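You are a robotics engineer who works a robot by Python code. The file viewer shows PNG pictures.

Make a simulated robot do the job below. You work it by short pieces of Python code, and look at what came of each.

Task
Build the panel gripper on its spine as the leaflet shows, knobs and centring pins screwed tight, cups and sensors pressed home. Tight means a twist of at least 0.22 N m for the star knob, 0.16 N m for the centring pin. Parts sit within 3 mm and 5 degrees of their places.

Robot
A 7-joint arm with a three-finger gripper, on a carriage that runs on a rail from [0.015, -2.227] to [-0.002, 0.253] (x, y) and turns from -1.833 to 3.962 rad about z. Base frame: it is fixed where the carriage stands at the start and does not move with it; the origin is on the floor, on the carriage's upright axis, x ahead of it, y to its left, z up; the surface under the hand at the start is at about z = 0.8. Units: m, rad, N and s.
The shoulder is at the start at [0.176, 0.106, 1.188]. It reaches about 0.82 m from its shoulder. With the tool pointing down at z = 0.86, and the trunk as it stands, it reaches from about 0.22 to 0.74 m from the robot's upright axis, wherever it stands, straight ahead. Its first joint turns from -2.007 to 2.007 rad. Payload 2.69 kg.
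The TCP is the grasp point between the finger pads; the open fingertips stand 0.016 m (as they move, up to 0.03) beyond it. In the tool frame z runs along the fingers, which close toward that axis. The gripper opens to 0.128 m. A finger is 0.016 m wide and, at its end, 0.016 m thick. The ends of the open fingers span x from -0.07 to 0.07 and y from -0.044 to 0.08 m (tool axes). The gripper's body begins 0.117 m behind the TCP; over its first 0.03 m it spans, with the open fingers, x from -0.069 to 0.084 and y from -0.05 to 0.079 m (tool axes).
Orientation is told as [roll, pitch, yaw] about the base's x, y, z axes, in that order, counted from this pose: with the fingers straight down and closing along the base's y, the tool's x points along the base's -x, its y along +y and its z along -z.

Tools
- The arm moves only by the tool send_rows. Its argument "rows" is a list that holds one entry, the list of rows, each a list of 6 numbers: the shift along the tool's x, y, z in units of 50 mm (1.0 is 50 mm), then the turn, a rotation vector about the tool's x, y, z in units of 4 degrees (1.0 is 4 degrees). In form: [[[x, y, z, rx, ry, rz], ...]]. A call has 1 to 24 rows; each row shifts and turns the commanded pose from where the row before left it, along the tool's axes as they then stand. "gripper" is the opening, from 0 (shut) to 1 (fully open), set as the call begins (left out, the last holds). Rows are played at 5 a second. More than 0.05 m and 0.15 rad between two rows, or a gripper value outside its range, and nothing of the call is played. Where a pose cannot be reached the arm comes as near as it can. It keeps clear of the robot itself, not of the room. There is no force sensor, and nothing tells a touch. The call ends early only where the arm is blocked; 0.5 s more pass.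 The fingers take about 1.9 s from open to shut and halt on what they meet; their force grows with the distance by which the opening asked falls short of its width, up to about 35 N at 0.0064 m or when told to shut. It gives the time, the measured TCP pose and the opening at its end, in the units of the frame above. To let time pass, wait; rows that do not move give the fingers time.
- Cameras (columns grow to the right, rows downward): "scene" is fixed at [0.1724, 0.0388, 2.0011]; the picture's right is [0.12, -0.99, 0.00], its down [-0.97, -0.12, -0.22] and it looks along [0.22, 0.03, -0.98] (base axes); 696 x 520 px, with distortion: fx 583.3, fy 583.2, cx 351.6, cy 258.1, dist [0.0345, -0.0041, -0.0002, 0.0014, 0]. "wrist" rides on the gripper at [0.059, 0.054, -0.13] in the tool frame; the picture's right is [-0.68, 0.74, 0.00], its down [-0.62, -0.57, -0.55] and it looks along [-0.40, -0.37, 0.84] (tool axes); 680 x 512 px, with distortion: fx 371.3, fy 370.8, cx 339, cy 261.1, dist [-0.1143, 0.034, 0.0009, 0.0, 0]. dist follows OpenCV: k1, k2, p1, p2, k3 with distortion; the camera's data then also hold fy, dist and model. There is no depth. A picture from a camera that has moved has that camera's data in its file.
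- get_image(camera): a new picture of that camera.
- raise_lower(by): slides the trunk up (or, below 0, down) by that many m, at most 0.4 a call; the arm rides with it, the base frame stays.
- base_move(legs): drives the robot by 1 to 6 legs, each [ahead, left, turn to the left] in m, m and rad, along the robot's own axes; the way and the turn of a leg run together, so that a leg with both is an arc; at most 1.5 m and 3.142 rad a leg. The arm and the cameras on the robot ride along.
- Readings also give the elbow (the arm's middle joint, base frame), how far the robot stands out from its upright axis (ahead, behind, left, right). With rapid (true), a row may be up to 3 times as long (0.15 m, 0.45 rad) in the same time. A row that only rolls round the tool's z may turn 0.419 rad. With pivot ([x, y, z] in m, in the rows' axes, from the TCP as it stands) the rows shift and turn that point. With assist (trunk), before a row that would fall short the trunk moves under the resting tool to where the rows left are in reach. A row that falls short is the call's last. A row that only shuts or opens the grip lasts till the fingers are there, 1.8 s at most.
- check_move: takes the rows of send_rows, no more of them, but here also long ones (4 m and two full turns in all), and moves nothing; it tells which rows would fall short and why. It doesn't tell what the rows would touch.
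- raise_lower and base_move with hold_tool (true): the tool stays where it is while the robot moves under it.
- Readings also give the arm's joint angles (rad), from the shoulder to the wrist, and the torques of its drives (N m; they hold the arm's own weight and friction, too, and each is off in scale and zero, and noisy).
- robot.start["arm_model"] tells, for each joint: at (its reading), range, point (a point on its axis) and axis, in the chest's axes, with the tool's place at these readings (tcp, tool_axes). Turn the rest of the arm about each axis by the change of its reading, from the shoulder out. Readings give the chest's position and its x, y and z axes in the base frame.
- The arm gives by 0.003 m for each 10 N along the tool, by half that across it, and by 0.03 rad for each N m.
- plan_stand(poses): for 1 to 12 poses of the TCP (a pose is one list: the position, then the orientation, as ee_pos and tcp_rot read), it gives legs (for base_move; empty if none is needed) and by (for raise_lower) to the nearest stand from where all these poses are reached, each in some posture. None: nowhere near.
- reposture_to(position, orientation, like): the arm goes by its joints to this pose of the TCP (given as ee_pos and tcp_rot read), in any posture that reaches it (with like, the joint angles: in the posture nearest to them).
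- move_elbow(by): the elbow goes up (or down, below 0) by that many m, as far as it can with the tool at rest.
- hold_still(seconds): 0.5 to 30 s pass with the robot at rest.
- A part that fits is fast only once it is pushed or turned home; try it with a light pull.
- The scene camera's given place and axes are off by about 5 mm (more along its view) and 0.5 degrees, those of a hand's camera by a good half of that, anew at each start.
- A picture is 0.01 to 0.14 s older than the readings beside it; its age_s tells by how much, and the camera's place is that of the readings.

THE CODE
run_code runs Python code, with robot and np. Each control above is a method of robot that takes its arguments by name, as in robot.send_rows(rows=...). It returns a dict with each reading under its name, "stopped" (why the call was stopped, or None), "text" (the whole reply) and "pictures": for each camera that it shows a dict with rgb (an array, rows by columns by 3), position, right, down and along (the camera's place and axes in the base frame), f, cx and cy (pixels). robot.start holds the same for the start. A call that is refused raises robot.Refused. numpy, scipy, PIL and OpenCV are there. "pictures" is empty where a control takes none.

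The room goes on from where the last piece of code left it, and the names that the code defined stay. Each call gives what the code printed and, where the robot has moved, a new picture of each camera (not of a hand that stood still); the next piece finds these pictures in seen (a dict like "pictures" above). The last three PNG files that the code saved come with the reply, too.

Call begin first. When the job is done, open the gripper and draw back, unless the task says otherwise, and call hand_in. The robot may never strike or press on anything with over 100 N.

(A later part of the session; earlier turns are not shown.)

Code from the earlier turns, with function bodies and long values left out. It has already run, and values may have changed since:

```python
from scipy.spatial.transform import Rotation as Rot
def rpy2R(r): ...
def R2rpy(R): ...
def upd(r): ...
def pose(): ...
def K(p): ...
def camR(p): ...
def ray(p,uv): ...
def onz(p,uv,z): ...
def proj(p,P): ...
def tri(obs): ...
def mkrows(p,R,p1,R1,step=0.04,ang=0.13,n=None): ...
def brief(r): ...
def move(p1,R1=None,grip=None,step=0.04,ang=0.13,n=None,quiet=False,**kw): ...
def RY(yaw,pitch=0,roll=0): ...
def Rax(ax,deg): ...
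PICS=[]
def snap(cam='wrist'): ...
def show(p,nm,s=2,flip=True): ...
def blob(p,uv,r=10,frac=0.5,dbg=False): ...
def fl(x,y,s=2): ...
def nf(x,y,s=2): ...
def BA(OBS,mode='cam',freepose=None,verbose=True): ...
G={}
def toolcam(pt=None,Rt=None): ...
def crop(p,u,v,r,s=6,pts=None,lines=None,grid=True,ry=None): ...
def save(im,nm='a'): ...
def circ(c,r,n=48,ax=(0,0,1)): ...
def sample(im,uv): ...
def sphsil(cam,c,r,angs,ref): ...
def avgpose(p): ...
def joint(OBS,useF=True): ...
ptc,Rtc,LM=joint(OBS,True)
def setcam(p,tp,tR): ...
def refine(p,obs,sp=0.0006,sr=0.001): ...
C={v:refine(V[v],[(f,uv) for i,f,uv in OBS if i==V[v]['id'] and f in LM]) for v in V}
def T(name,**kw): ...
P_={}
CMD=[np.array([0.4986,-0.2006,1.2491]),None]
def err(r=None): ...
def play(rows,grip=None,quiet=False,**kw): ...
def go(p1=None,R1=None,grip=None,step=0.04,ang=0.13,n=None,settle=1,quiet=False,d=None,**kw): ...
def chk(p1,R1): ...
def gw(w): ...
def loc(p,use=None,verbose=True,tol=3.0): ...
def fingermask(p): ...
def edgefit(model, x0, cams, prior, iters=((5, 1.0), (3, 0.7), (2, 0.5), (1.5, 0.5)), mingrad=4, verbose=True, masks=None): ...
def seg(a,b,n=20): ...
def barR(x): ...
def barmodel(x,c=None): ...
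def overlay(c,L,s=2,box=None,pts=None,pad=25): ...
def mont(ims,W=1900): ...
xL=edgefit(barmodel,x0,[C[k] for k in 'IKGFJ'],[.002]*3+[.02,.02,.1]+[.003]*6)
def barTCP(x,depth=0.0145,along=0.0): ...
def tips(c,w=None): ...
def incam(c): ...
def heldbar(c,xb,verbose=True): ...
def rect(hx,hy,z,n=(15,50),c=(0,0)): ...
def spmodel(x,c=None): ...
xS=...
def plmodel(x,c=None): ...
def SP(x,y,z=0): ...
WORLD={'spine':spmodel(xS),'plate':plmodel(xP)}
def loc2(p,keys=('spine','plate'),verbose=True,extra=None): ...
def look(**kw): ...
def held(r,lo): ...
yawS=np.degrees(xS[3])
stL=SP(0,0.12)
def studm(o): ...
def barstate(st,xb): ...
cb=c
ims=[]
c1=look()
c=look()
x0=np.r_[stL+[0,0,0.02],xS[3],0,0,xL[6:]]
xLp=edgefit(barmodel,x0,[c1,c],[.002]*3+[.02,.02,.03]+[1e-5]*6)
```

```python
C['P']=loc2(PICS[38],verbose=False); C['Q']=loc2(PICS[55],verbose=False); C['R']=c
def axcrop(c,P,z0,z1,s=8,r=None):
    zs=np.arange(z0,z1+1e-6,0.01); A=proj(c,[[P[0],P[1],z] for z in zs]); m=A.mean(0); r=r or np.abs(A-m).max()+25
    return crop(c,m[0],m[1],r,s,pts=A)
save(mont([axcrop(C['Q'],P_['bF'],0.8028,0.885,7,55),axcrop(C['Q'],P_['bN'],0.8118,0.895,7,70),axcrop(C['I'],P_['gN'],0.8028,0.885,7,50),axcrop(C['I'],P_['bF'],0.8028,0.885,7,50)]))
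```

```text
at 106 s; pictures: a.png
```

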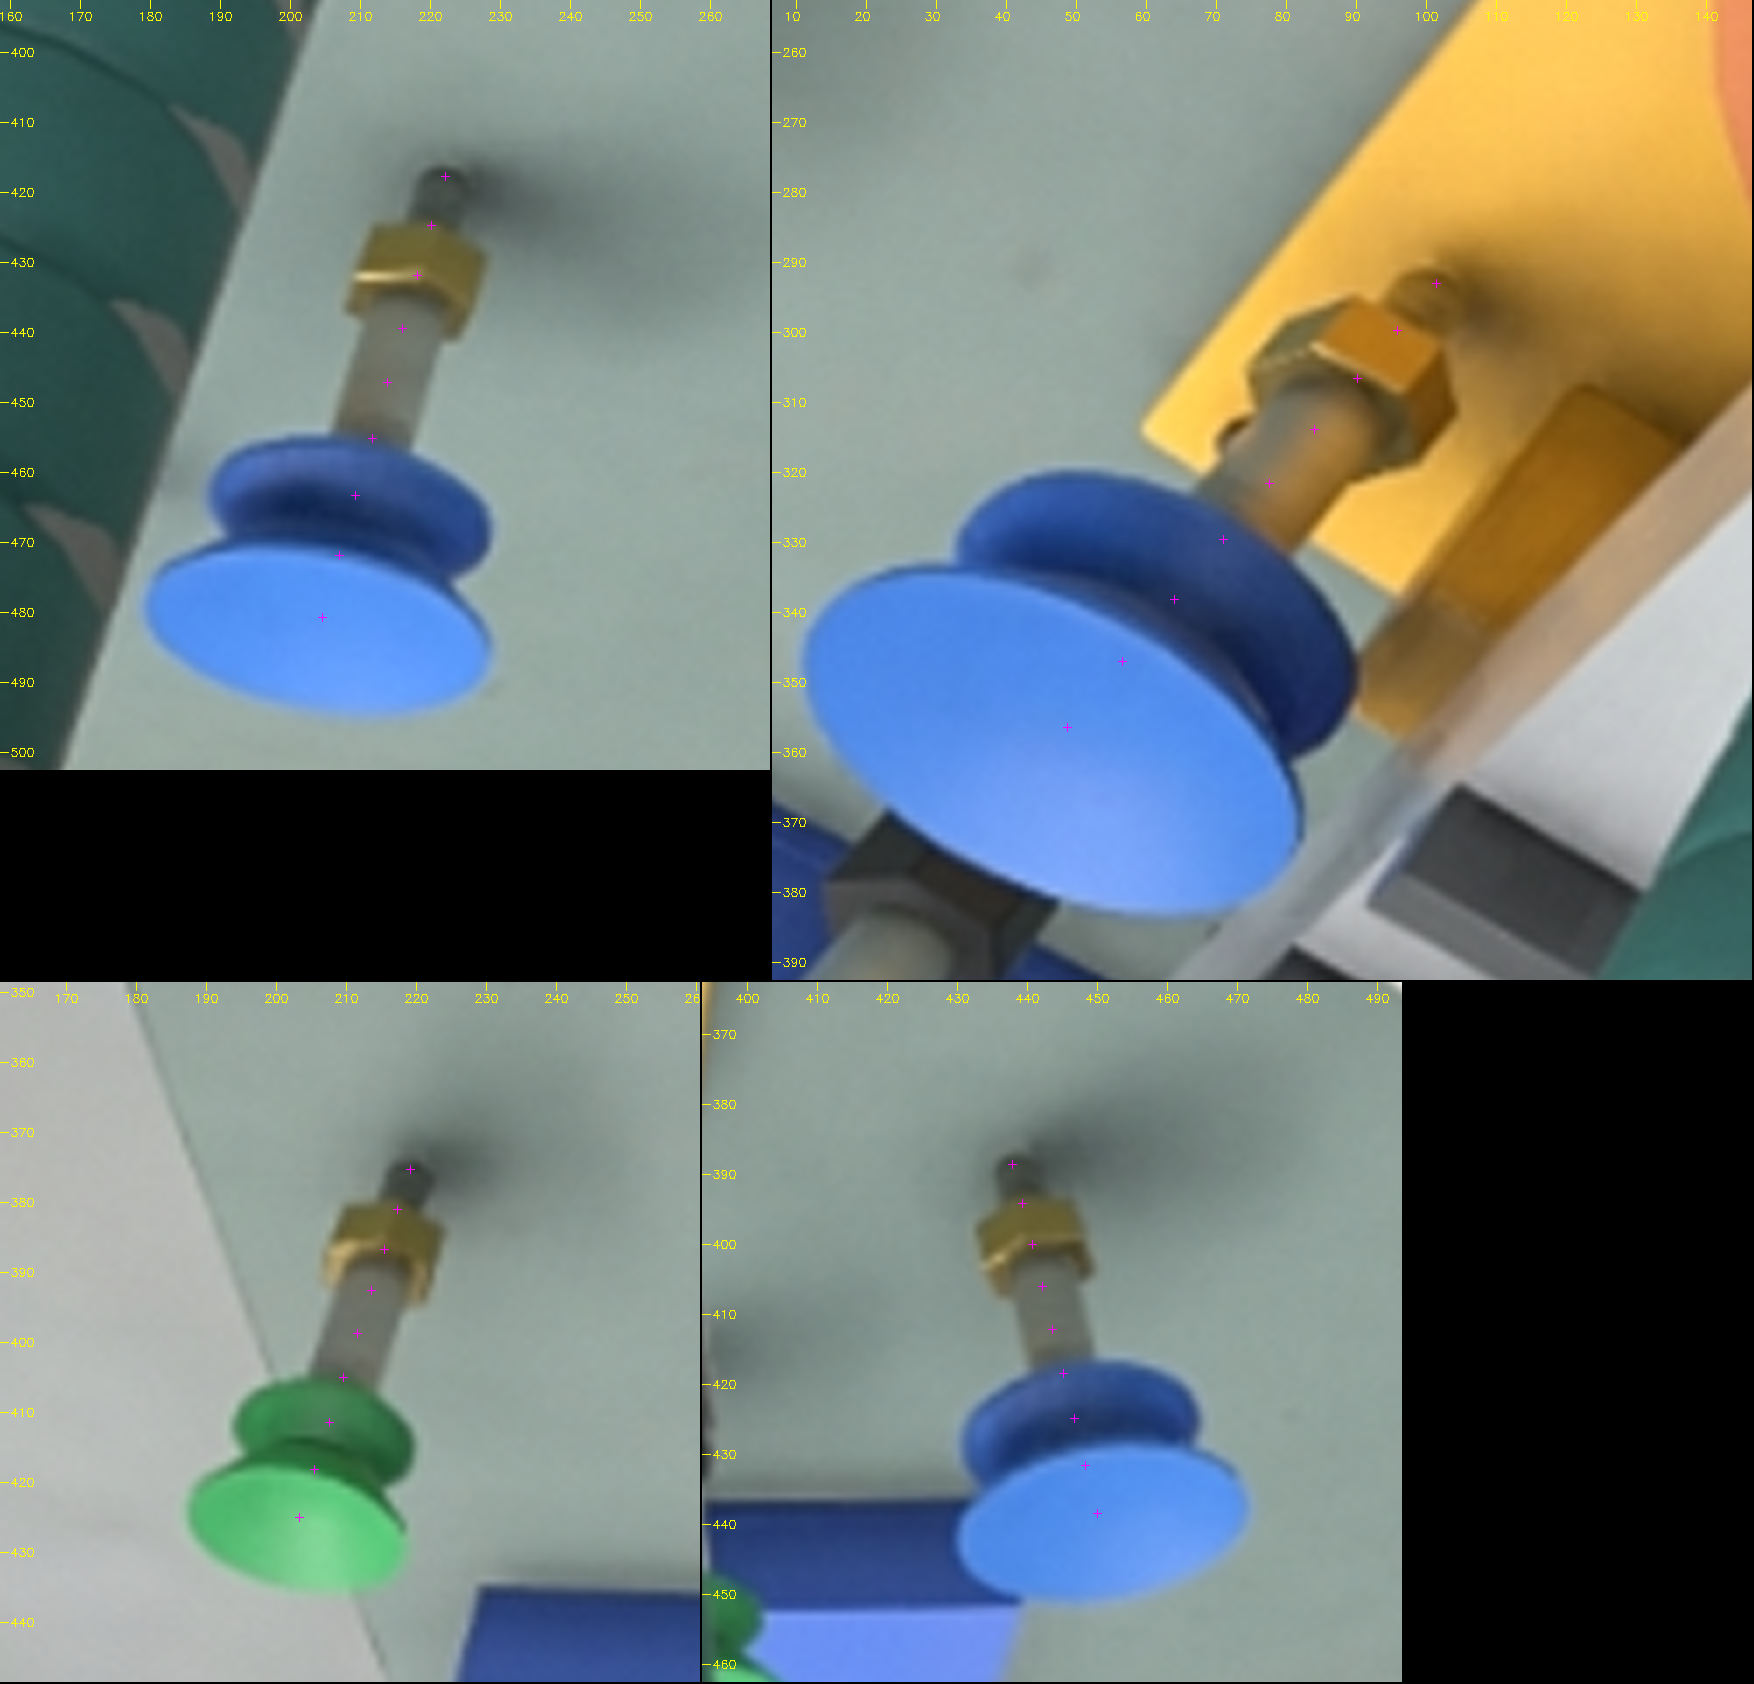

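```python
def sil(c,o,ax,z0,z1,r,n=12):
    v=c['position']-o; v=v-ax*(v@ax); D=np.linalg.norm(v); e1=v/D; e2=np.cross(ax,e1); ca=min(r/D,1); sa=np.sqrt(1-ca*ca)
    return [seg(o+ax*z0+r*(ca*e1+s*sa*e2),o+ax*z1+r*(ca*e1+s*sa*e2),n) for s in(-1,1)]
def arc(c,o,ax,z,r,a0=-90,a1=90,n=20):
    # arc on the side facing the camera (angle 0 = toward camera)
    v=c['position']-o; v=v-ax*(v@ax); e1=v/np.linalg.norm(v); e2=np.cross(ax,e1); t=np.radians(np.linspace(a0,a1,n))
    return o+ax*z+r*(np.outer(np.cos(t),e1)+np.outer(np.sin(t),e2))
Z=np.array([0,0,1.])
def rimm(x,c=None): return [circ(x[:3],x[3],60)]
CUP={}
for n,R_,ks in [('bN',0.026,'BCEFIPQ'),('bF',0.026,'CDFIPQR'),('gN',0.02,'CDEFGHI'),('gF',0.02,'CDEFGHR')]:
    CUP[n]=edgefit(rimm,np.r_[P_[n],R_],[C[k] for k in ks],[.002]*4)
def cupm(x,c):
    o=x[:3]; ax=np.array([x[3],x[4],1]); ax/=np.linalg.norm(ax)
    return [circ(o,x[5],60,ax),arc(c,o,ax,-x[7],x[6],-100,100,30)]+sil(c,o,ax,-0.052,-0.036,x[8],8)+sil(c,o,ax,-0.080,-0.073,x[9],5)+[arc(c,o,ax,-x[10],x[9]-0.0005,-60,60,8)]
ims=[]
for n,ks in [('bN','IQP'),('bF','IQPR'),('gN','IF')]:
    b=n[0]=='b'
    x=edgefit(cupm,np.r_[CUP[n][:3],0,0,CUP[n][3],0.022 if b else 0.017,0.018,0.0065,0.0045,0.082],[C[k] for k in ks],[.0003]*3+[.002]*2+[.0003]+[.002]*5)
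    ims+=[overlay(C[k],cupm(x,C[k]),6,pad=10) for k in ks[:2]]
save(mont(ims))
```

```text
fit [0.4639 0.0062 0.8954 0.027 ] sd [0.     0.0001 0.0001 0.    ] n 387 med px 0.10312345564122878
fit [ 0.6676 -0.0743  0.8853  0.0272] sd [0.0001 0.0001 0.0001 0.    ] n 427 med px 0.11119747619915728
fit [ 0.3495 -0.0497  0.8855  0.02  ] sd [0.0001 0.     0.0001 0.    ] n 421 med px 0.11021603342752938
fit [ 0.5971 -0.1438  0.8854  0.0199] sd [0.0001 0.0001 0.0001 0.    ] n 422 med px 0.11203567134062858
fit [ 0.4638  0.0057  0.895  -0.0034  0.0069  0.0269  0.0228  0.0204  0.007   0.005   0.0821] sd [0.0001 0.0005 0.0003 0.0016 0.0033 0.0001 0.0001 0.0002 0.0001 0.0001 0.0004] n 357 med px 0.12530414276721058
fit [ 0.6675 -0.0744  0.8852 -0.0071  0.0095  0.027   0.0228  0.0201  0.0068  0.005   0.0823] sd [0.0001 0.0002 0.0001 0.0023 0.0032 0.0001 0.0001 0.0001 0.0001 0.0002 0.0003] n 496 med px 0.10571989707211432
fit [ 0.3493 -0.0497  0.8855 -0.0001  0.0003  0.02    0.0168  0.0204  0.0068  0.0049  0.0816] sd [0.0001 0.0002 0.0002 0.0017 0.0019 0.0001 0.0002 0.0003 0.0001 0.0002 0.0004] n 240 med px 0.11330996220227585
at 106 s; pictures: a.png
```

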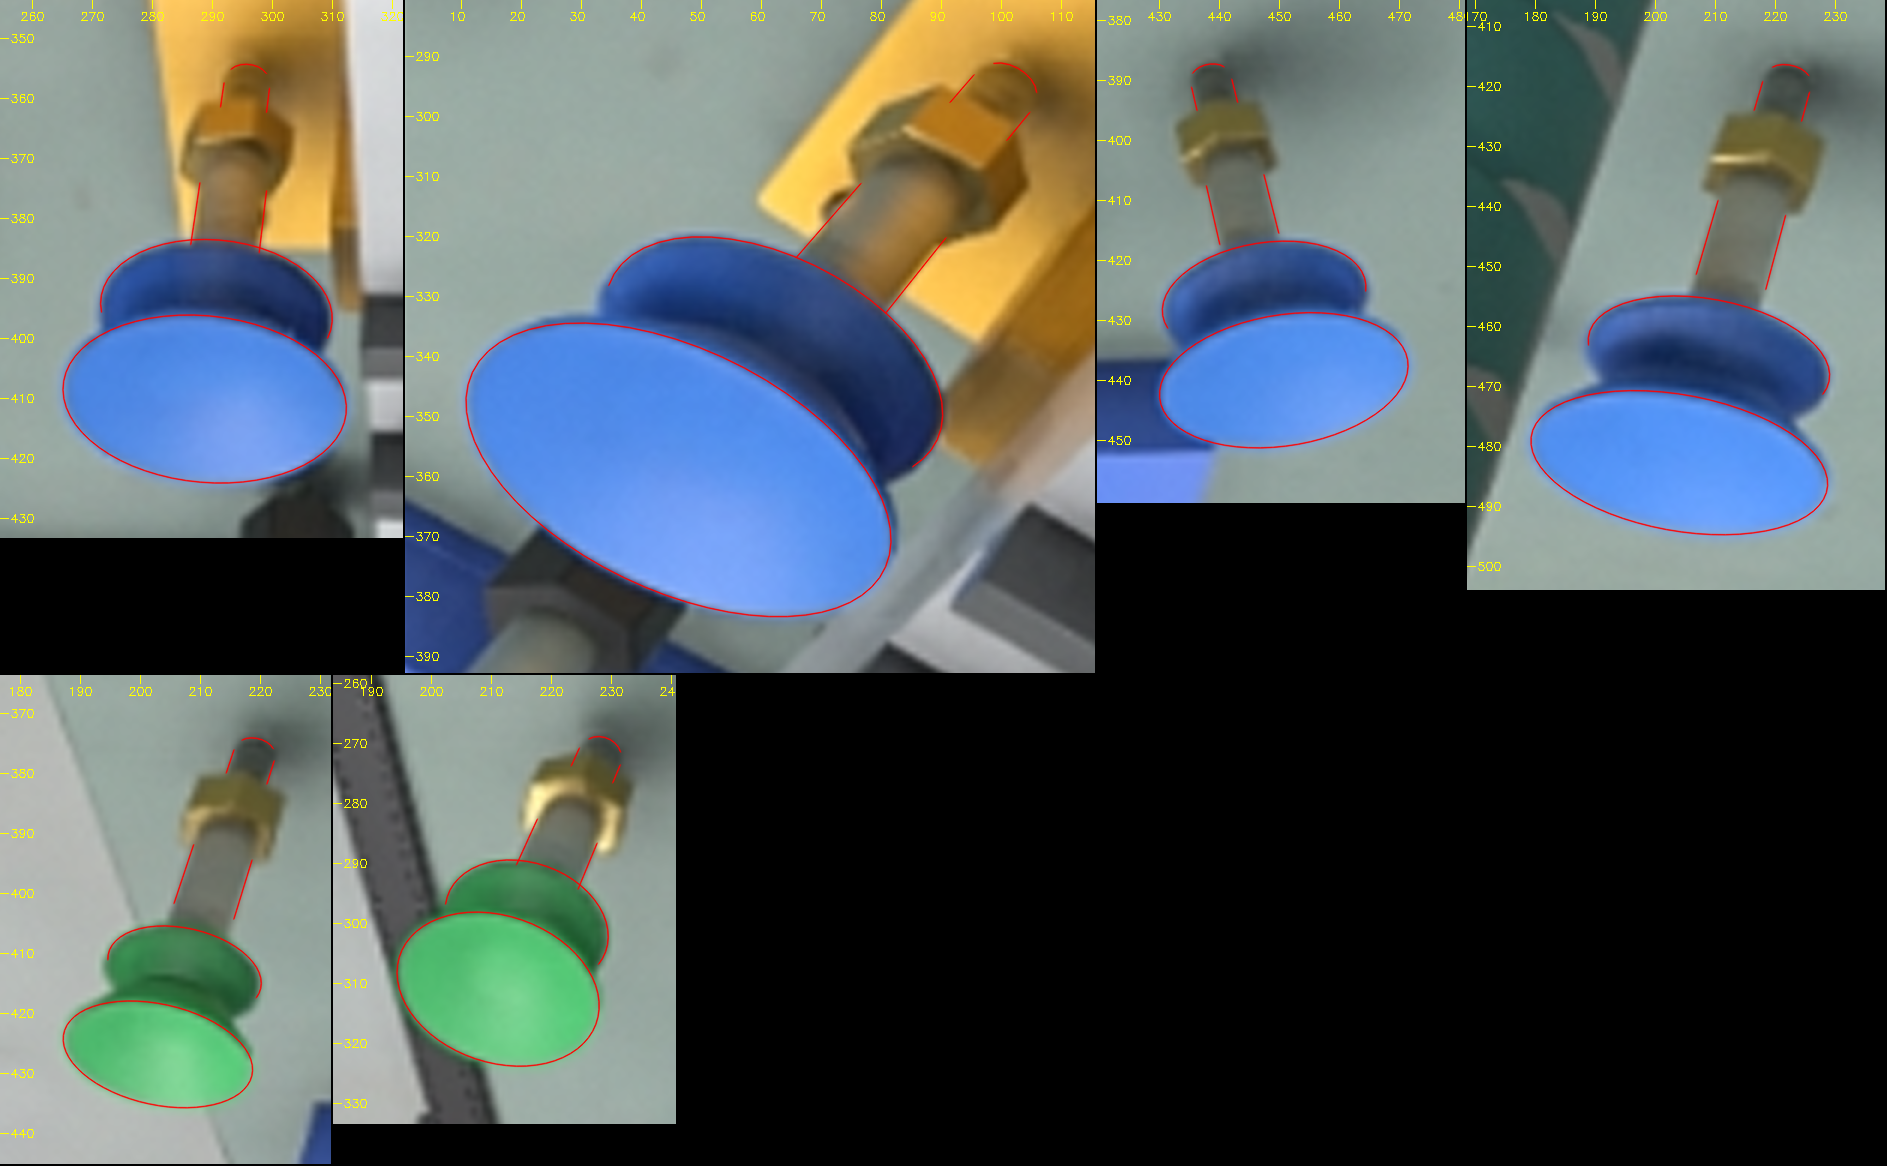

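```python
tc=toolcam(ptc,Rtc)
def fingertri(uv330,uv90):
    A=np.zeros((3,3));b=np.zeros(3)
    for a,uv,s in ((330,uv330,1),(90,uv90,-1)):
        a=np.radians(a); M=np.array([[np.cos(a),np.sin(a),0],[-s*np.sin(a),s*np.cos(a),0],[0,0,1]])
        d=M@ray(tc,uv); o=M@ptc; Q=np.eye(3)-np.outer(d,d); A+=Q; b+=Q@o
    return np.linalg.solve(A,b)
print(fingertri((243,225),(406,192)),fingertri((205,296),(434,258)), 'r=',0.0448/2+0.008)
print(fingertri((107,211),(533,121)),fingertri((10,289),(642,166)), 'r=',0.128/2+0.008)
t=incam(G[0.35]); L=[]
for a,s in((330,1),(90,-1),(210,1),(210,-1)):
    a=np.radians(a); er=np.array([np.cos(a),np.sin(a),0]); et=s*np.array([-np.sin(a),np.cos(a),0])
    for k,rad in ((fingertri((243,225),(406,192)),0.008),(fingertri((205,296),(434,258)),0.0095)):
        L.append(circ(er*k[0]+et*k[1]+Z*k[2],rad,30,et))
save(overlay(t,L,3,box=[100,130,600,512]))
```

```text
[ 0.0381  0.0072 -0.0121] [ 0.0389  0.0082 -0.0551] r= 0.0304
[ 0.08    0.0067 -0.0256] [ 0.0826  0.0055 -0.0661] r= 0.07200000000000001
at 106 s; pictures: a.png
```

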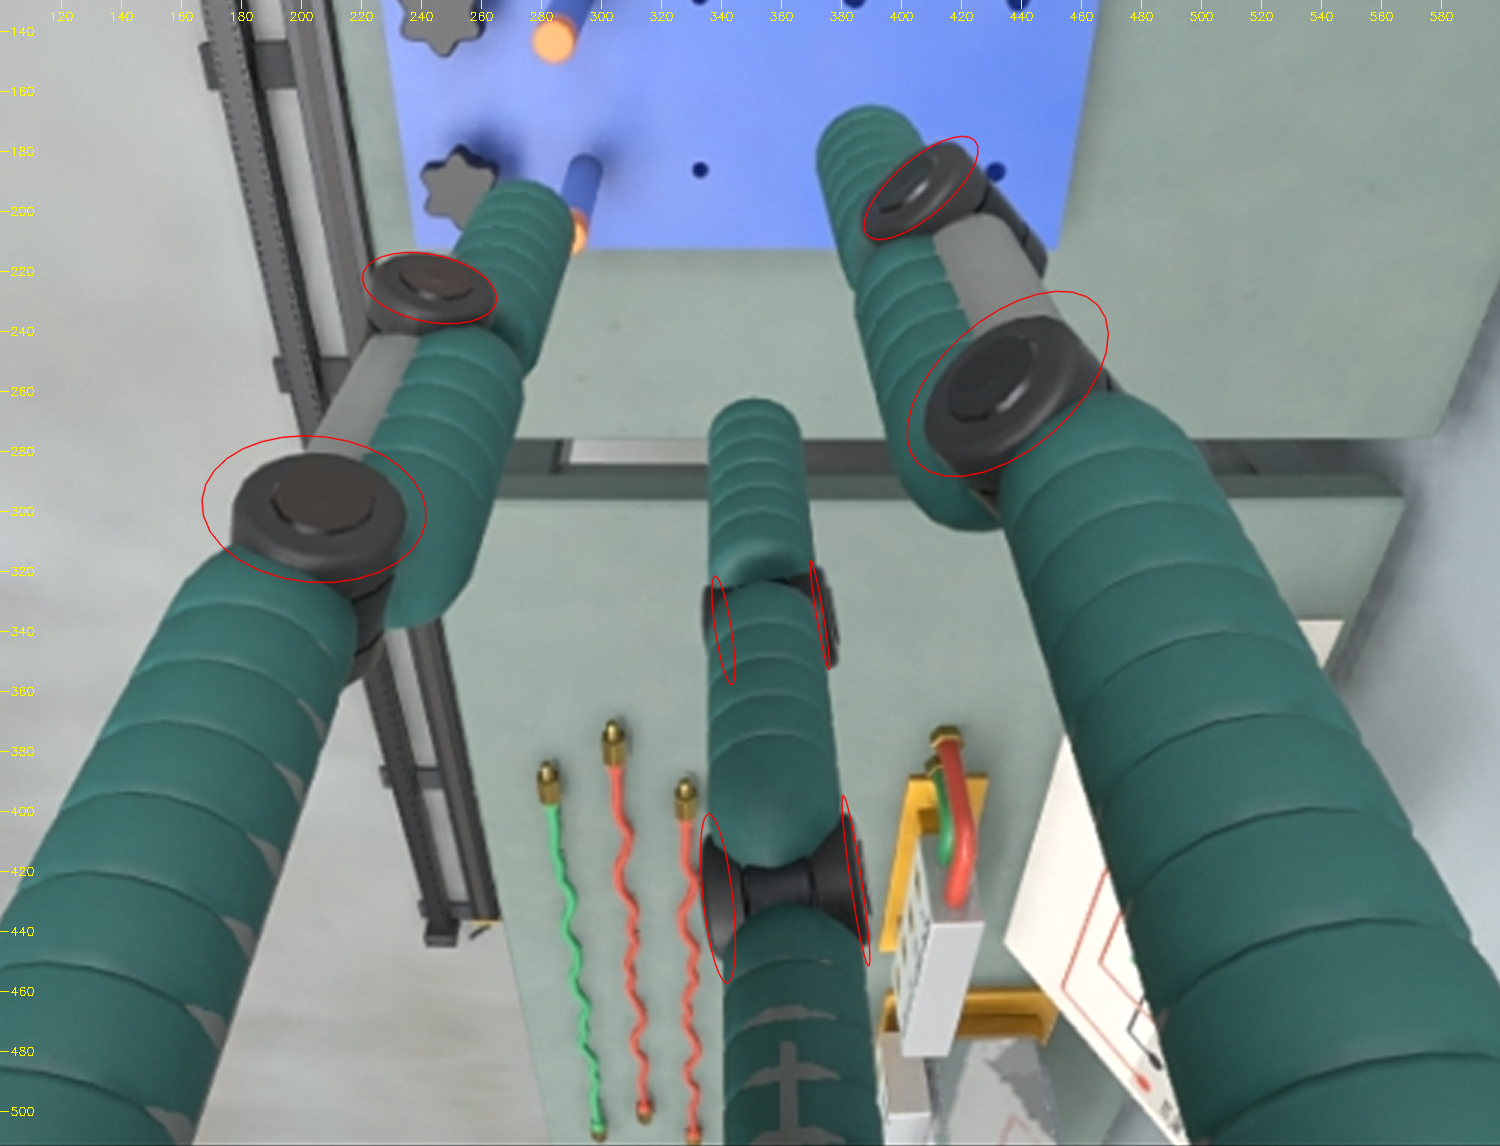

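```python
def rackm(x,c=None):
    R=Rot.from_euler('z',x[3]).as_matrix()
    L=rect(x[4],x[5],0,n=(25,40))+[circ([xx,s*0.045,0],x[6] if xx>0 else x[7],16) for s in(-1,1) for xx in x[8]+np.array([0,0.075,0.155])]
    return [l@R.T+x[:3] for l in L]
print(onz(C['D'],nf(353,59),0.832),onz(C['D'],nf(753,48),0.832),onz(C['D'],nf(467,642),0.832),onz(C['D'],nf(730,642),0.832))
CX=[0.027,0.0228,0.0202,0.0069,0.005,0.0821]; GX=[0.020,0.0168,0.0204,0.0069,0.005,0.0821]
def fitrim(c,X0,R_,sz=0.0007,verbose=False):
    return edgefit(rimm,np.r_[X0,R_],[c],[.003,.003,sz,1e-5],iters=((8,1.0),(4,0.7),(2,0.5),(1.5,0.5)),verbose=verbose)[:3]
def axerr(c,X):
    # horizontal offset of X from the tool axis, in base axes, and its depth along the tool
    d=X-c['TP']; zt=d@c['TR'][:,2]; return d-zt*c['TR'][:,2], zt
def tilt(c): return Rot.from_matrix(c['TR']@CMD[1].T).as_rotvec()
X=CUP['bN'][:3]
go([X[0],X[1],1.02],RY(-30+yawS),grip=gw(0.062))
go([X[0],X[1],X[2]+0.036],step=0.02); c=look(); Xc=fitrim(c,X,0.027,verbose=True); print(axerr(c,Xc))
save(overlay(c,rimm(np.r_[Xc,0.027])+spmodel(xS),2,box=[0,0,680,512]))
```

```text
[ 0.3392 -0.3847  0.832 ] [ 0.3372 -0.2061  0.832 ] [ 0.6868 -0.3823  0.832 ] [ 0.6851 -0.2022  0.832 ]
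t 108.3 pos [0.4612 0.0069 1.0208] rpy [  0.1   0.1 -29.8] grip 0.0616 err mm [-2.7  0.7  0.8] mrad [ 3.  1. -4.] q [-0.22, 0.34, 0.223, 2.367, -0.157, 0.641, 0.229]
t 109.9 pos [0.462  0.005  0.9343] rpy [  0.    0.1 -29.8] grip 0.0616 err mm [-1.9 -1.2  2.9] mrad [ 1.  2. -4.] q [-0.251, 0.386, 0.532, 2.431, -0.037, 0.206, 0.319]
loc2 58 dev [ 0.3 -0.   0.1 -0.8 -0.4 -0.5] TP [0.4615 0.0044 0.9341] TP-CMD [-2.5 -1.8  2.7] rot [ 1.7  0.4 -4.4]
fit [0.464  0.0058 0.8952 0.027 ] sd [0.0001 0.0002 0.0003 0.    ] n 48 med px 0.12175916308632498
(array([0.0026, 0.0013, 0.    ]), np.float64(0.03885664058999499))
code13:18: RuntimeWarning: invalid value encountered in cast
  cv2.polylines(c,[np.round(T(l)*16).astype(np.int32)],False,col,1,cv2.LINE_AA,4)
at 110 s; pictures: scene, wrist, a.png
```

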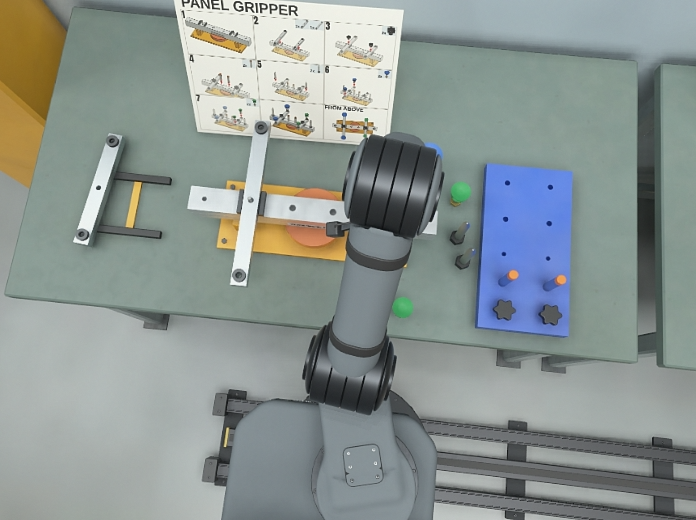

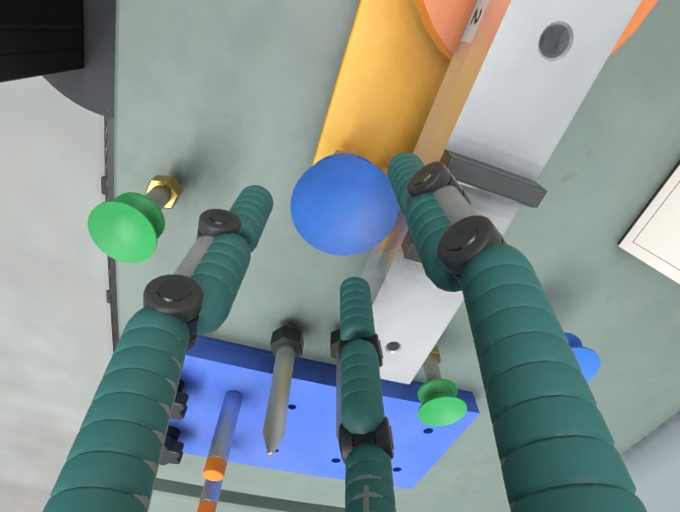

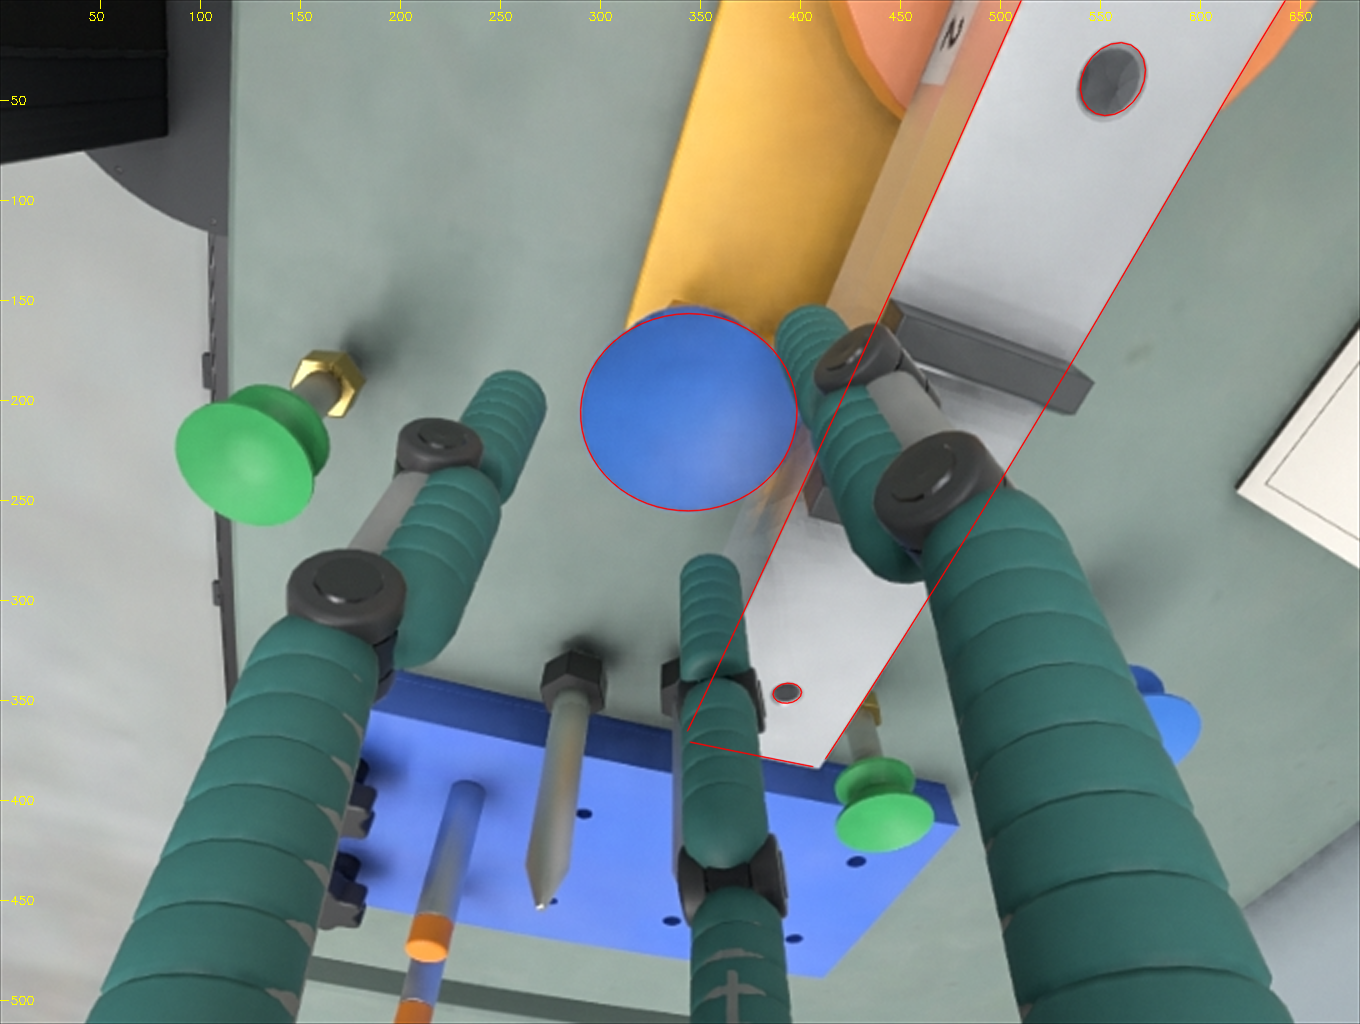

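```python
go(d=[0,0,0.07],step=0.02)
r=upd(robot.raise_lower(by=-0.15,hold_tool=True)); print(r['text'])
def resync():
    r=upd(robot.send_rows(rows=[[[0.]*6]])); p=snap(); c=loc2(p); CMD[0]=c['TP'].copy(); CMD[1]=c['TR'].copy(); return c
c=resync()
```

```text
t 111.1 pos [0.4641 0.0072 1.0036] rpy [  0.    0.  -29.8] grip 0.0616 err mm [0.2 1.  2.2] mrad [-0.  0. -4.] q [-0.225, 0.342, 0.278, 2.382, -0.136, 0.557, 0.257]
t: 114.0
ee_pos: [0.4641, 0.0069, 1.0041]
tcp_rot: [0.0, 0.002, -0.52]
grip_width: 0.0616
joint angles: [-0.161, 0.241, -0.047, 2.033, -0.384, 1.365, 0.052]
joint torques: [0.18, -0.65, -5.9, -5.24, 0.03, -0.36, 0.01]
elbow: [0.2394, 0.0237, 1.3465]
trunk travel left (down, up): [-0.675, 0.315]
robot x, y, heading: [-0.0024, 0.0003, -0.0]
stands out: [0.534, 0.219, 0.464, 2.438]
chest position: [-0.0, -0.0013, 1.0581]
chest axes: [[1.0, 0.0, 0.0], [0.0, 1.0, 0.0], [0.0, 0.0, 1.0]]
loc2 59 dev [ 3.1  0.1  0.3 -0.3 -1.4 -0.1] TP [0.4636 0.0047 1.0036] TP-CMD [-0.3 -1.5  2.2] rot [ 4.8  1.  -3.5]
at 114 s; pictures: scene, wrist
```

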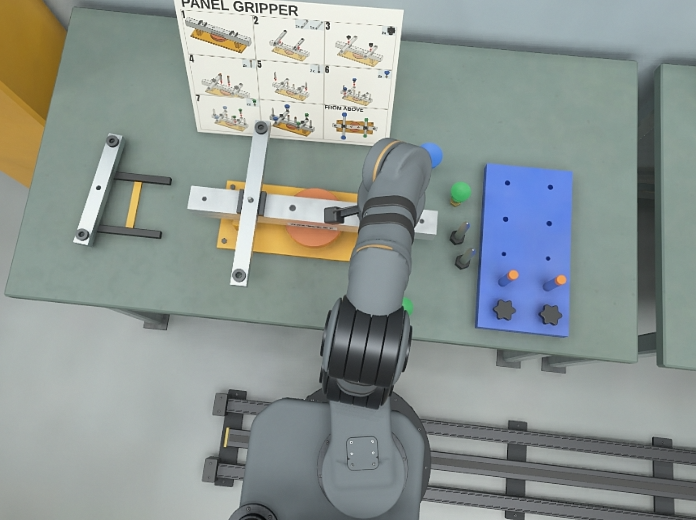

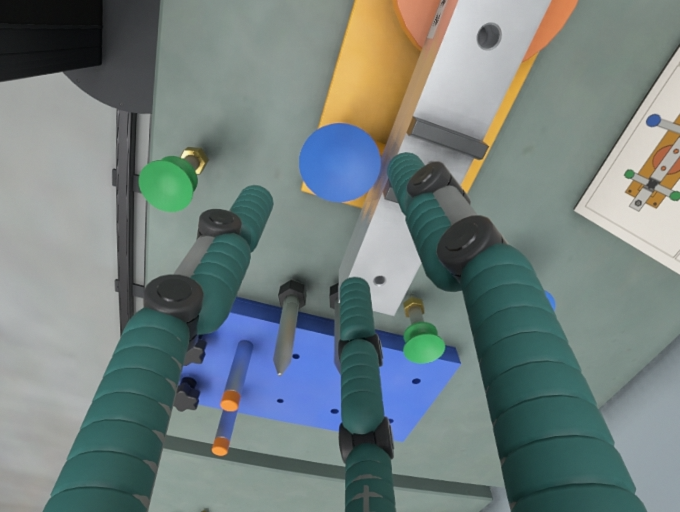

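```python
xR=edgefit(rackm,[0.512,-0.294,0.832,0.007,0.174,0.09,0.0055,0.0045,-0.02],[C[k] for k in 'CDEFHI'],[.002]*3+[.01]+[.003]*5)
WORLD['rack']=rackm(xR)
def look(keys=('spine','plate','rack'),**kw): return loc2(snap(),keys=keys,**kw)
def resync():
    r=upd(robot.send_rows(rows=[[[0.]*6]])); CMD[0],CMD[1]=avgpose(snap())
CMD[0],CMD[1]=avgpose(PICS[-1])
def servo(fn,tol=0.0004,it=5,gain=0.8):
    for k in range(it):
        e,c=fn()
        print('   servo',(e*1000).round(2),'tilt mrad',(c['TR'][:2,2]*1000).round(1))
        if np.linalg.norm(e[:2])<tol and abs(e[2])<0.001: break
        if k<it-1: go(d=e*gain,quiet=True,step=0.004)
    return c
def rimfn(X,R_,zt):
    def fn():
        c=look(verbose=False); Xc=fitrim(c,X,R_); e,z=axerr(c,Xc); e[2]=zt-z; return e,c
    return fn
go([X[0],X[1],X[2]+0.036],RY(-30+yawS),step=0.02)
c=servo(rimfn(X,0.027,0.036))
go(d=[0,0,-0.020],step=0.005)
c=servo(rimfn(X,0.027,0.0155),tol=0.0003); print(tips(c))
save(overlay(c,rimm(np.r_[X,0.027]),2,box=[0,0,680,512]))
```

```text
fit [ 0.5123 -0.2944  0.8313  0.0077  0.175   0.0901  0.0054  0.0042 -0.0201] sd [0.     0.     0.0001 0.0004 0.0001 0.0001 0.     0.0001 0.0001] n 1105 med px 0.10263469402835483
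t 115.7 pos [0.4654 0.0067 0.9317] rpy [  0.1   0.1 -29.5] grip 0.0616 err mm [1.5 0.5 0.3] mrad [3. 1. 2.] q [-0.183, 0.279, 0.072, 2.234, -0.257, 0.977, 0.155]
   servo [-0.89  1.39 -0.13] tilt mrad [-0.2  2.3]
   servo [ 0.29 -0.38 -0.08] tilt mrad [0.  2.2]
   servo [ 0.21 -0.27  0.83] tilt mrad [-0.2  2.3]
t 117.9 pos [0.4622 0.0061 0.9106] rpy [  0.1   0.2 -29.4] grip 0.0616 err mm [-1.3 -0.9 -0.6] mrad [4. 2. 3.] q [-0.194, 0.29, 0.113, 2.288, -0.223, 0.866, 0.185]
   servo [1.25 0.37 0.12] tilt mrad [-1.   2.7]
   servo [-0.26  0.19 -0.03] tilt mrad [-0.6  2.7]
   servo [-0.33  0.14 -1.09] tilt mrad [0.5 2.5]
   servo [ 0.78  0.18 -0.22] tilt mrad [-0.6  2.7]
   servo [-0.72  0.11  1.34] tilt mrad [-0.8  2.7]
[[ 0.4837  0.0393  0.8799]
 [ 0.4844 -0.0279  0.8797]
 [ 0.4259  0.0051  0.8798]]
at 120 s; pictures: scene, wrist, a.png
```

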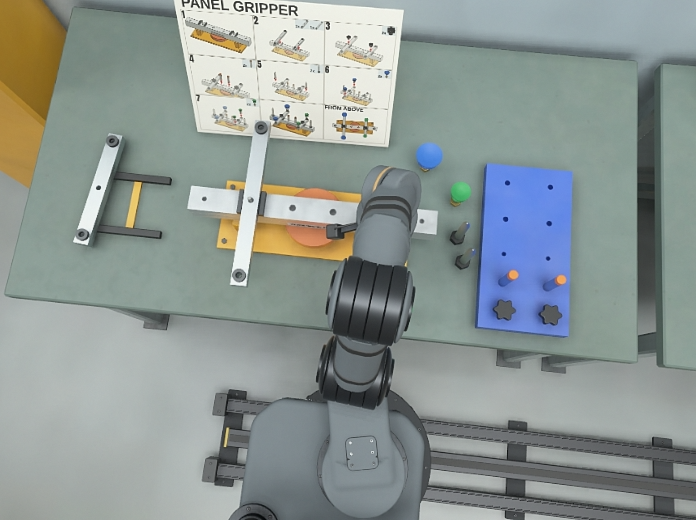

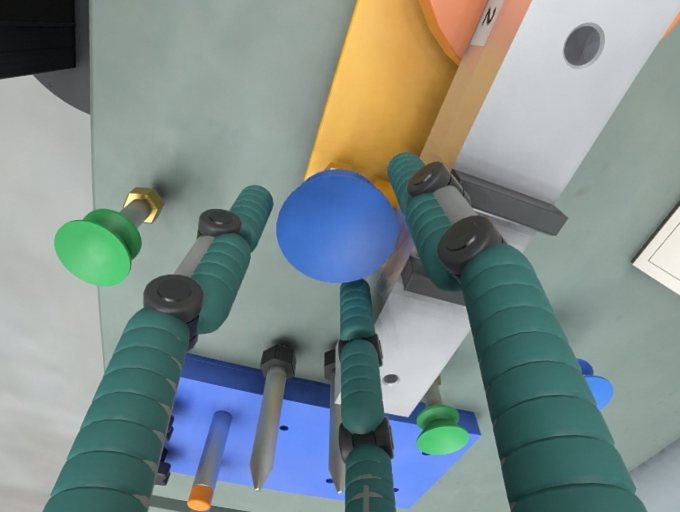

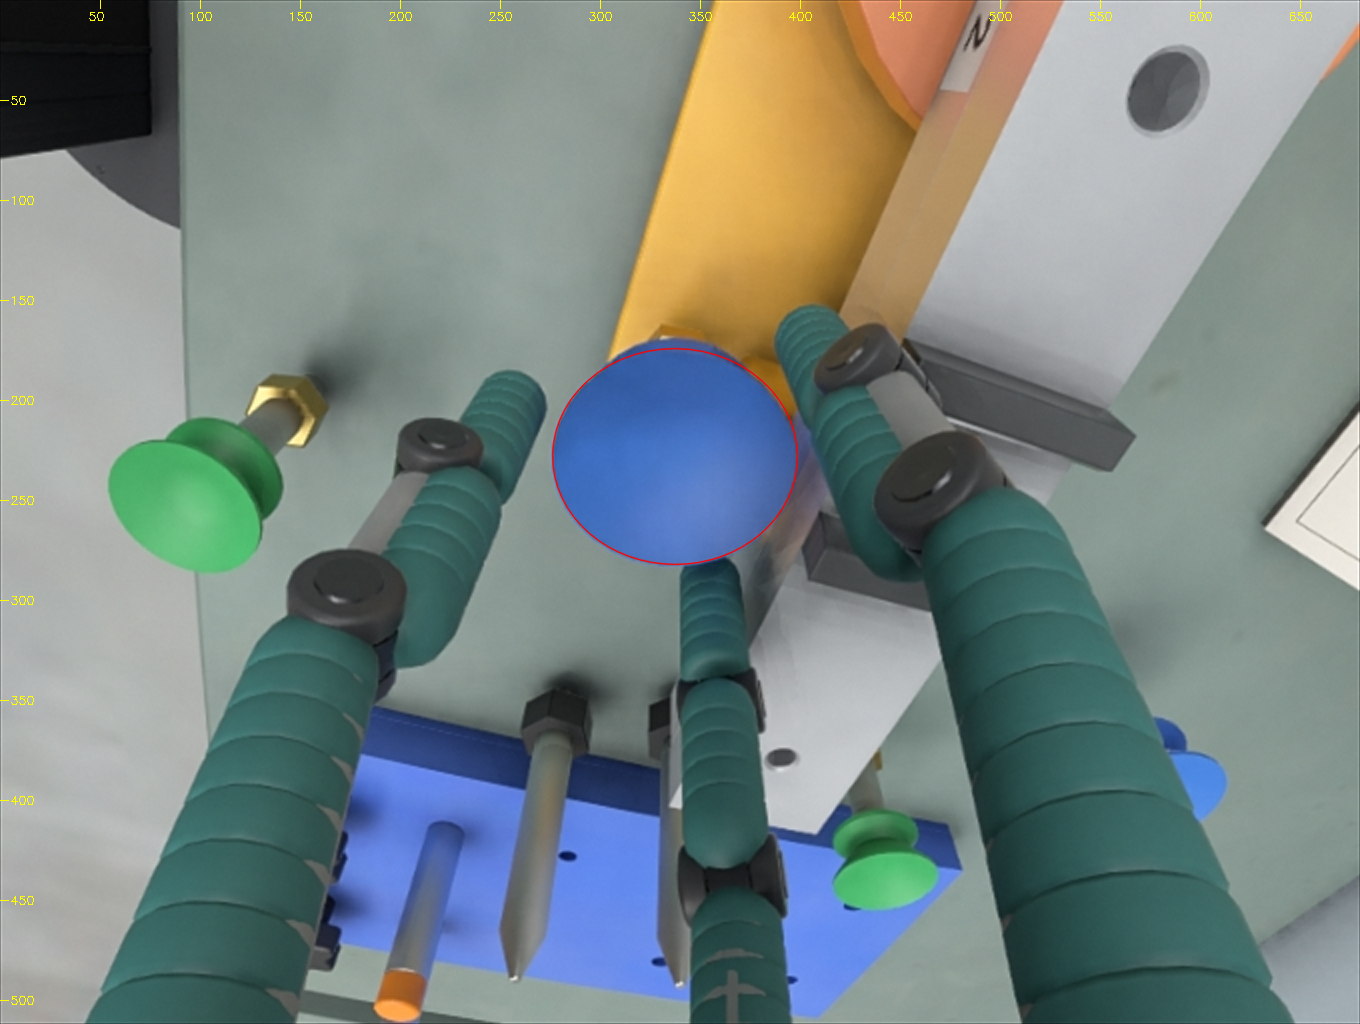

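```python
go(d=[-0.0004,0,0.0003],quiet=True); e,c0=rimfn(X,0.027,0.0155)(); print(e*1000)
go(grip=gw(0.056)); e,c0=rimfn(X,0.027,0.0155)(); print(e*1000)
go(grip=0,settle=2); e,c1=rimfn(X,0.027,0.0155)(); print(e*1000)
save(np.hstack([crop(c,340,220,90,5) for c in (c0,c1)]))
```

```text
[ 0.4625 -1.0528  0.0425]
t 121.3 pos [0.463  0.0079 0.9112] rpy [  0.1   0.1 -29.4] grip 0.0558 err mm [-1.2  0.2  0.7] mrad [3. 1. 3.] q [-0.195, 0.29, 0.115, 2.286, -0.223, 0.864, 0.19]
[ 0.4284 -0.9314  0.2061]
t 122.7 pos [0.463  0.0078 0.9113] rpy [  0.1   0.1 -29.4] grip 0.0503 err mm [-1.2  0.1  0.8] mrad [3. 1. 3.] q [-0.195, 0.29, 0.115, 2.286, -0.223, 0.864, 0.19]
[ 0.4252 -0.7774  0.0589]
at 123 s; pictures: scene, wrist, a.png
```

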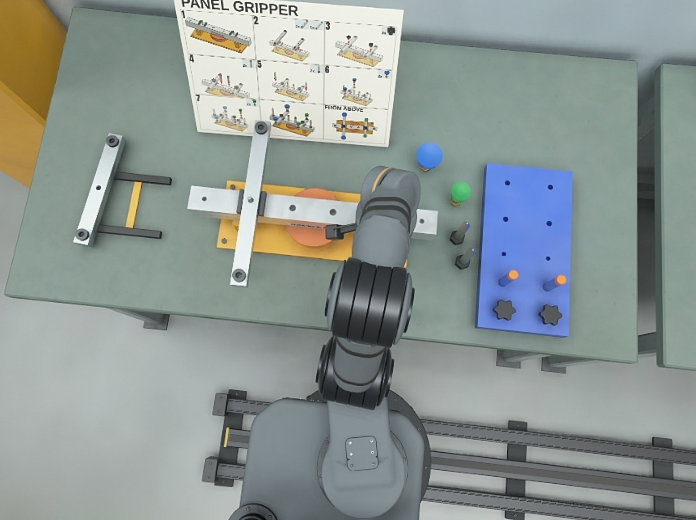

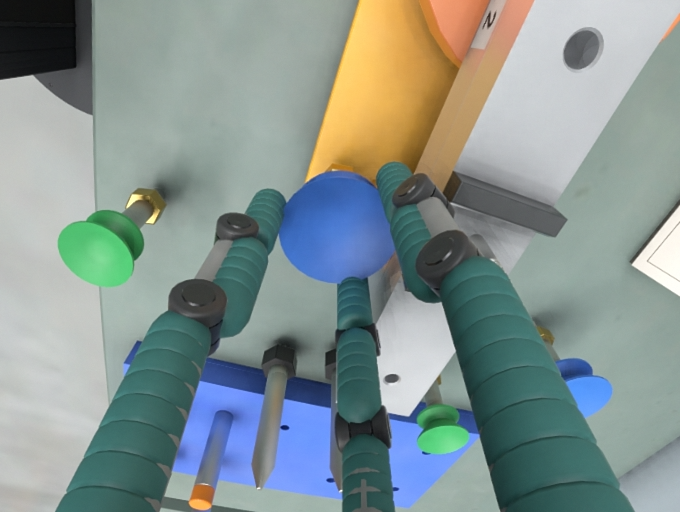

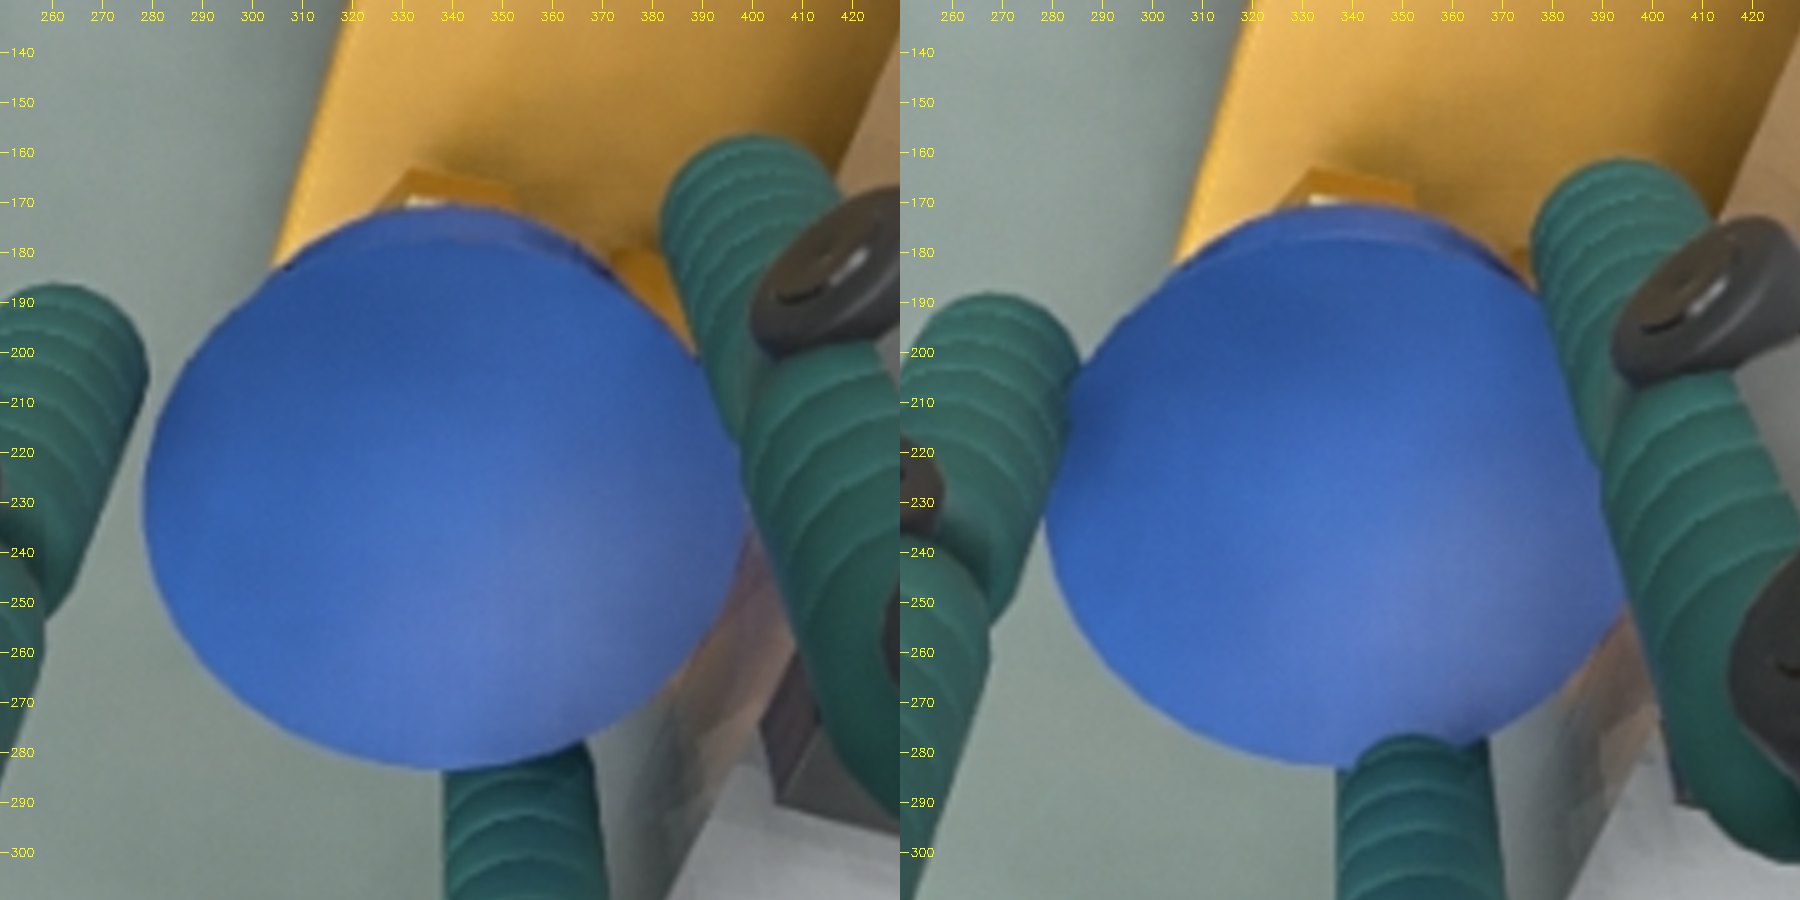

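```python
def cupin(c,dims,x0=None,verbose=True):
    # cup pose in the tool frame (tool z points down the stem)
    def m(x,cc):
        ax=-np.array([x[3],x[4],1]); ax/=np.linalg.norm(ax); o=x[:3]
        return [circ(o,dims[0],80,ax),arc(cc,o,ax,-dims[2],dims[1],-45,45,30)]
    t=incam(c); x=edgefit(m,[0,0,0.0155,0,0] if x0 is None else x0,[t],[.002,.002,.003,.03,.03],mingrad=2,verbose=verbose)
    return x
xc0=cupin(c1,CX)
r=go(d=[-0.001,0,0.006],step=0.002); held(r,0.045); c=look(verbose=False); xc=cupin(c,CX)
r=go(d=[-0.008,0,0.03],step=0.005); held(r,0.045)
r=go(d=[0,0,0.05],step=0.007); held(r,0.045);
r=go(d=[0,0,0.055],step=0.007); held(r,0.045); c=look(); xc=cupin(c,CX)
save(np.hstack([crop(c,340,220,90,5) for c in (c1,c)]))
```

```text
fit [-0.0006 -0.0001  0.0155 -0.0071 -0.0332] sd [0.0001 0.0001 0.0002 0.0053 0.0095] n 72 med px 0.14234112582974212
t 123.8 pos [0.4621 0.0071 0.9163] rpy [  0.1   0.1 -29.5] grip 0.0503 err mm [-1.1 -0.6 -0.2] mrad [3. 1. 2.] q [-0.194, 0.286, 0.103, 2.278, -0.23, 0.89, 0.183]
fit [-0.0006  0.0001  0.0154 -0.0085 -0.0389] sd [0.0001 0.0001 0.0002 0.0064 0.0115] n 67 med px 0.16190462389505714
t 125.6 pos [0.4543 0.0077 0.9459] rpy [  0.1   0.1 -29.4] grip 0.0503 err mm [-0.9  0.  -0.6] mrad [3. 1. 3.] q [-0.182, 0.274, 0.009, 2.238, -0.279, 1.047, 0.138]
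t 127.6 pos [0.4552 0.0074 0.9982] rpy [  0.1   0.1 -29.4] grip 0.0503 err mm [-0.  -0.3  1.7] mrad [3. 1. 3.] q [-0.164, 0.241, -0.065, 2.084, -0.37, 1.326, 0.063]
t 129.4 pos [0.4543 0.0083 1.0521] rpy [  0.1   0.1 -29.4] grip 0.0503 err mm [-0.9  0.6  0.6] mrad [3. 1. 3.] q [-0.14, 0.201, -0.106, 1.892, -0.482, 1.62, -0.035]
loc2 72 dev [-0.4 -1.   1.5 -0.3 -0.7 -0.9] TP [0.4547 0.007  1.0518] TP-CMD [-0.5 -0.7  0.2] rot [ 2.3 -0.5  5.2]
fit [-0.0006 -0.0002  0.0154 -0.005  -0.0265] sd [0.0001 0.0001 0.0002 0.0051 0.0079] n 73 med px 0.12704136868595248
at 129 s; pictures: scene, wrist, a.png
```

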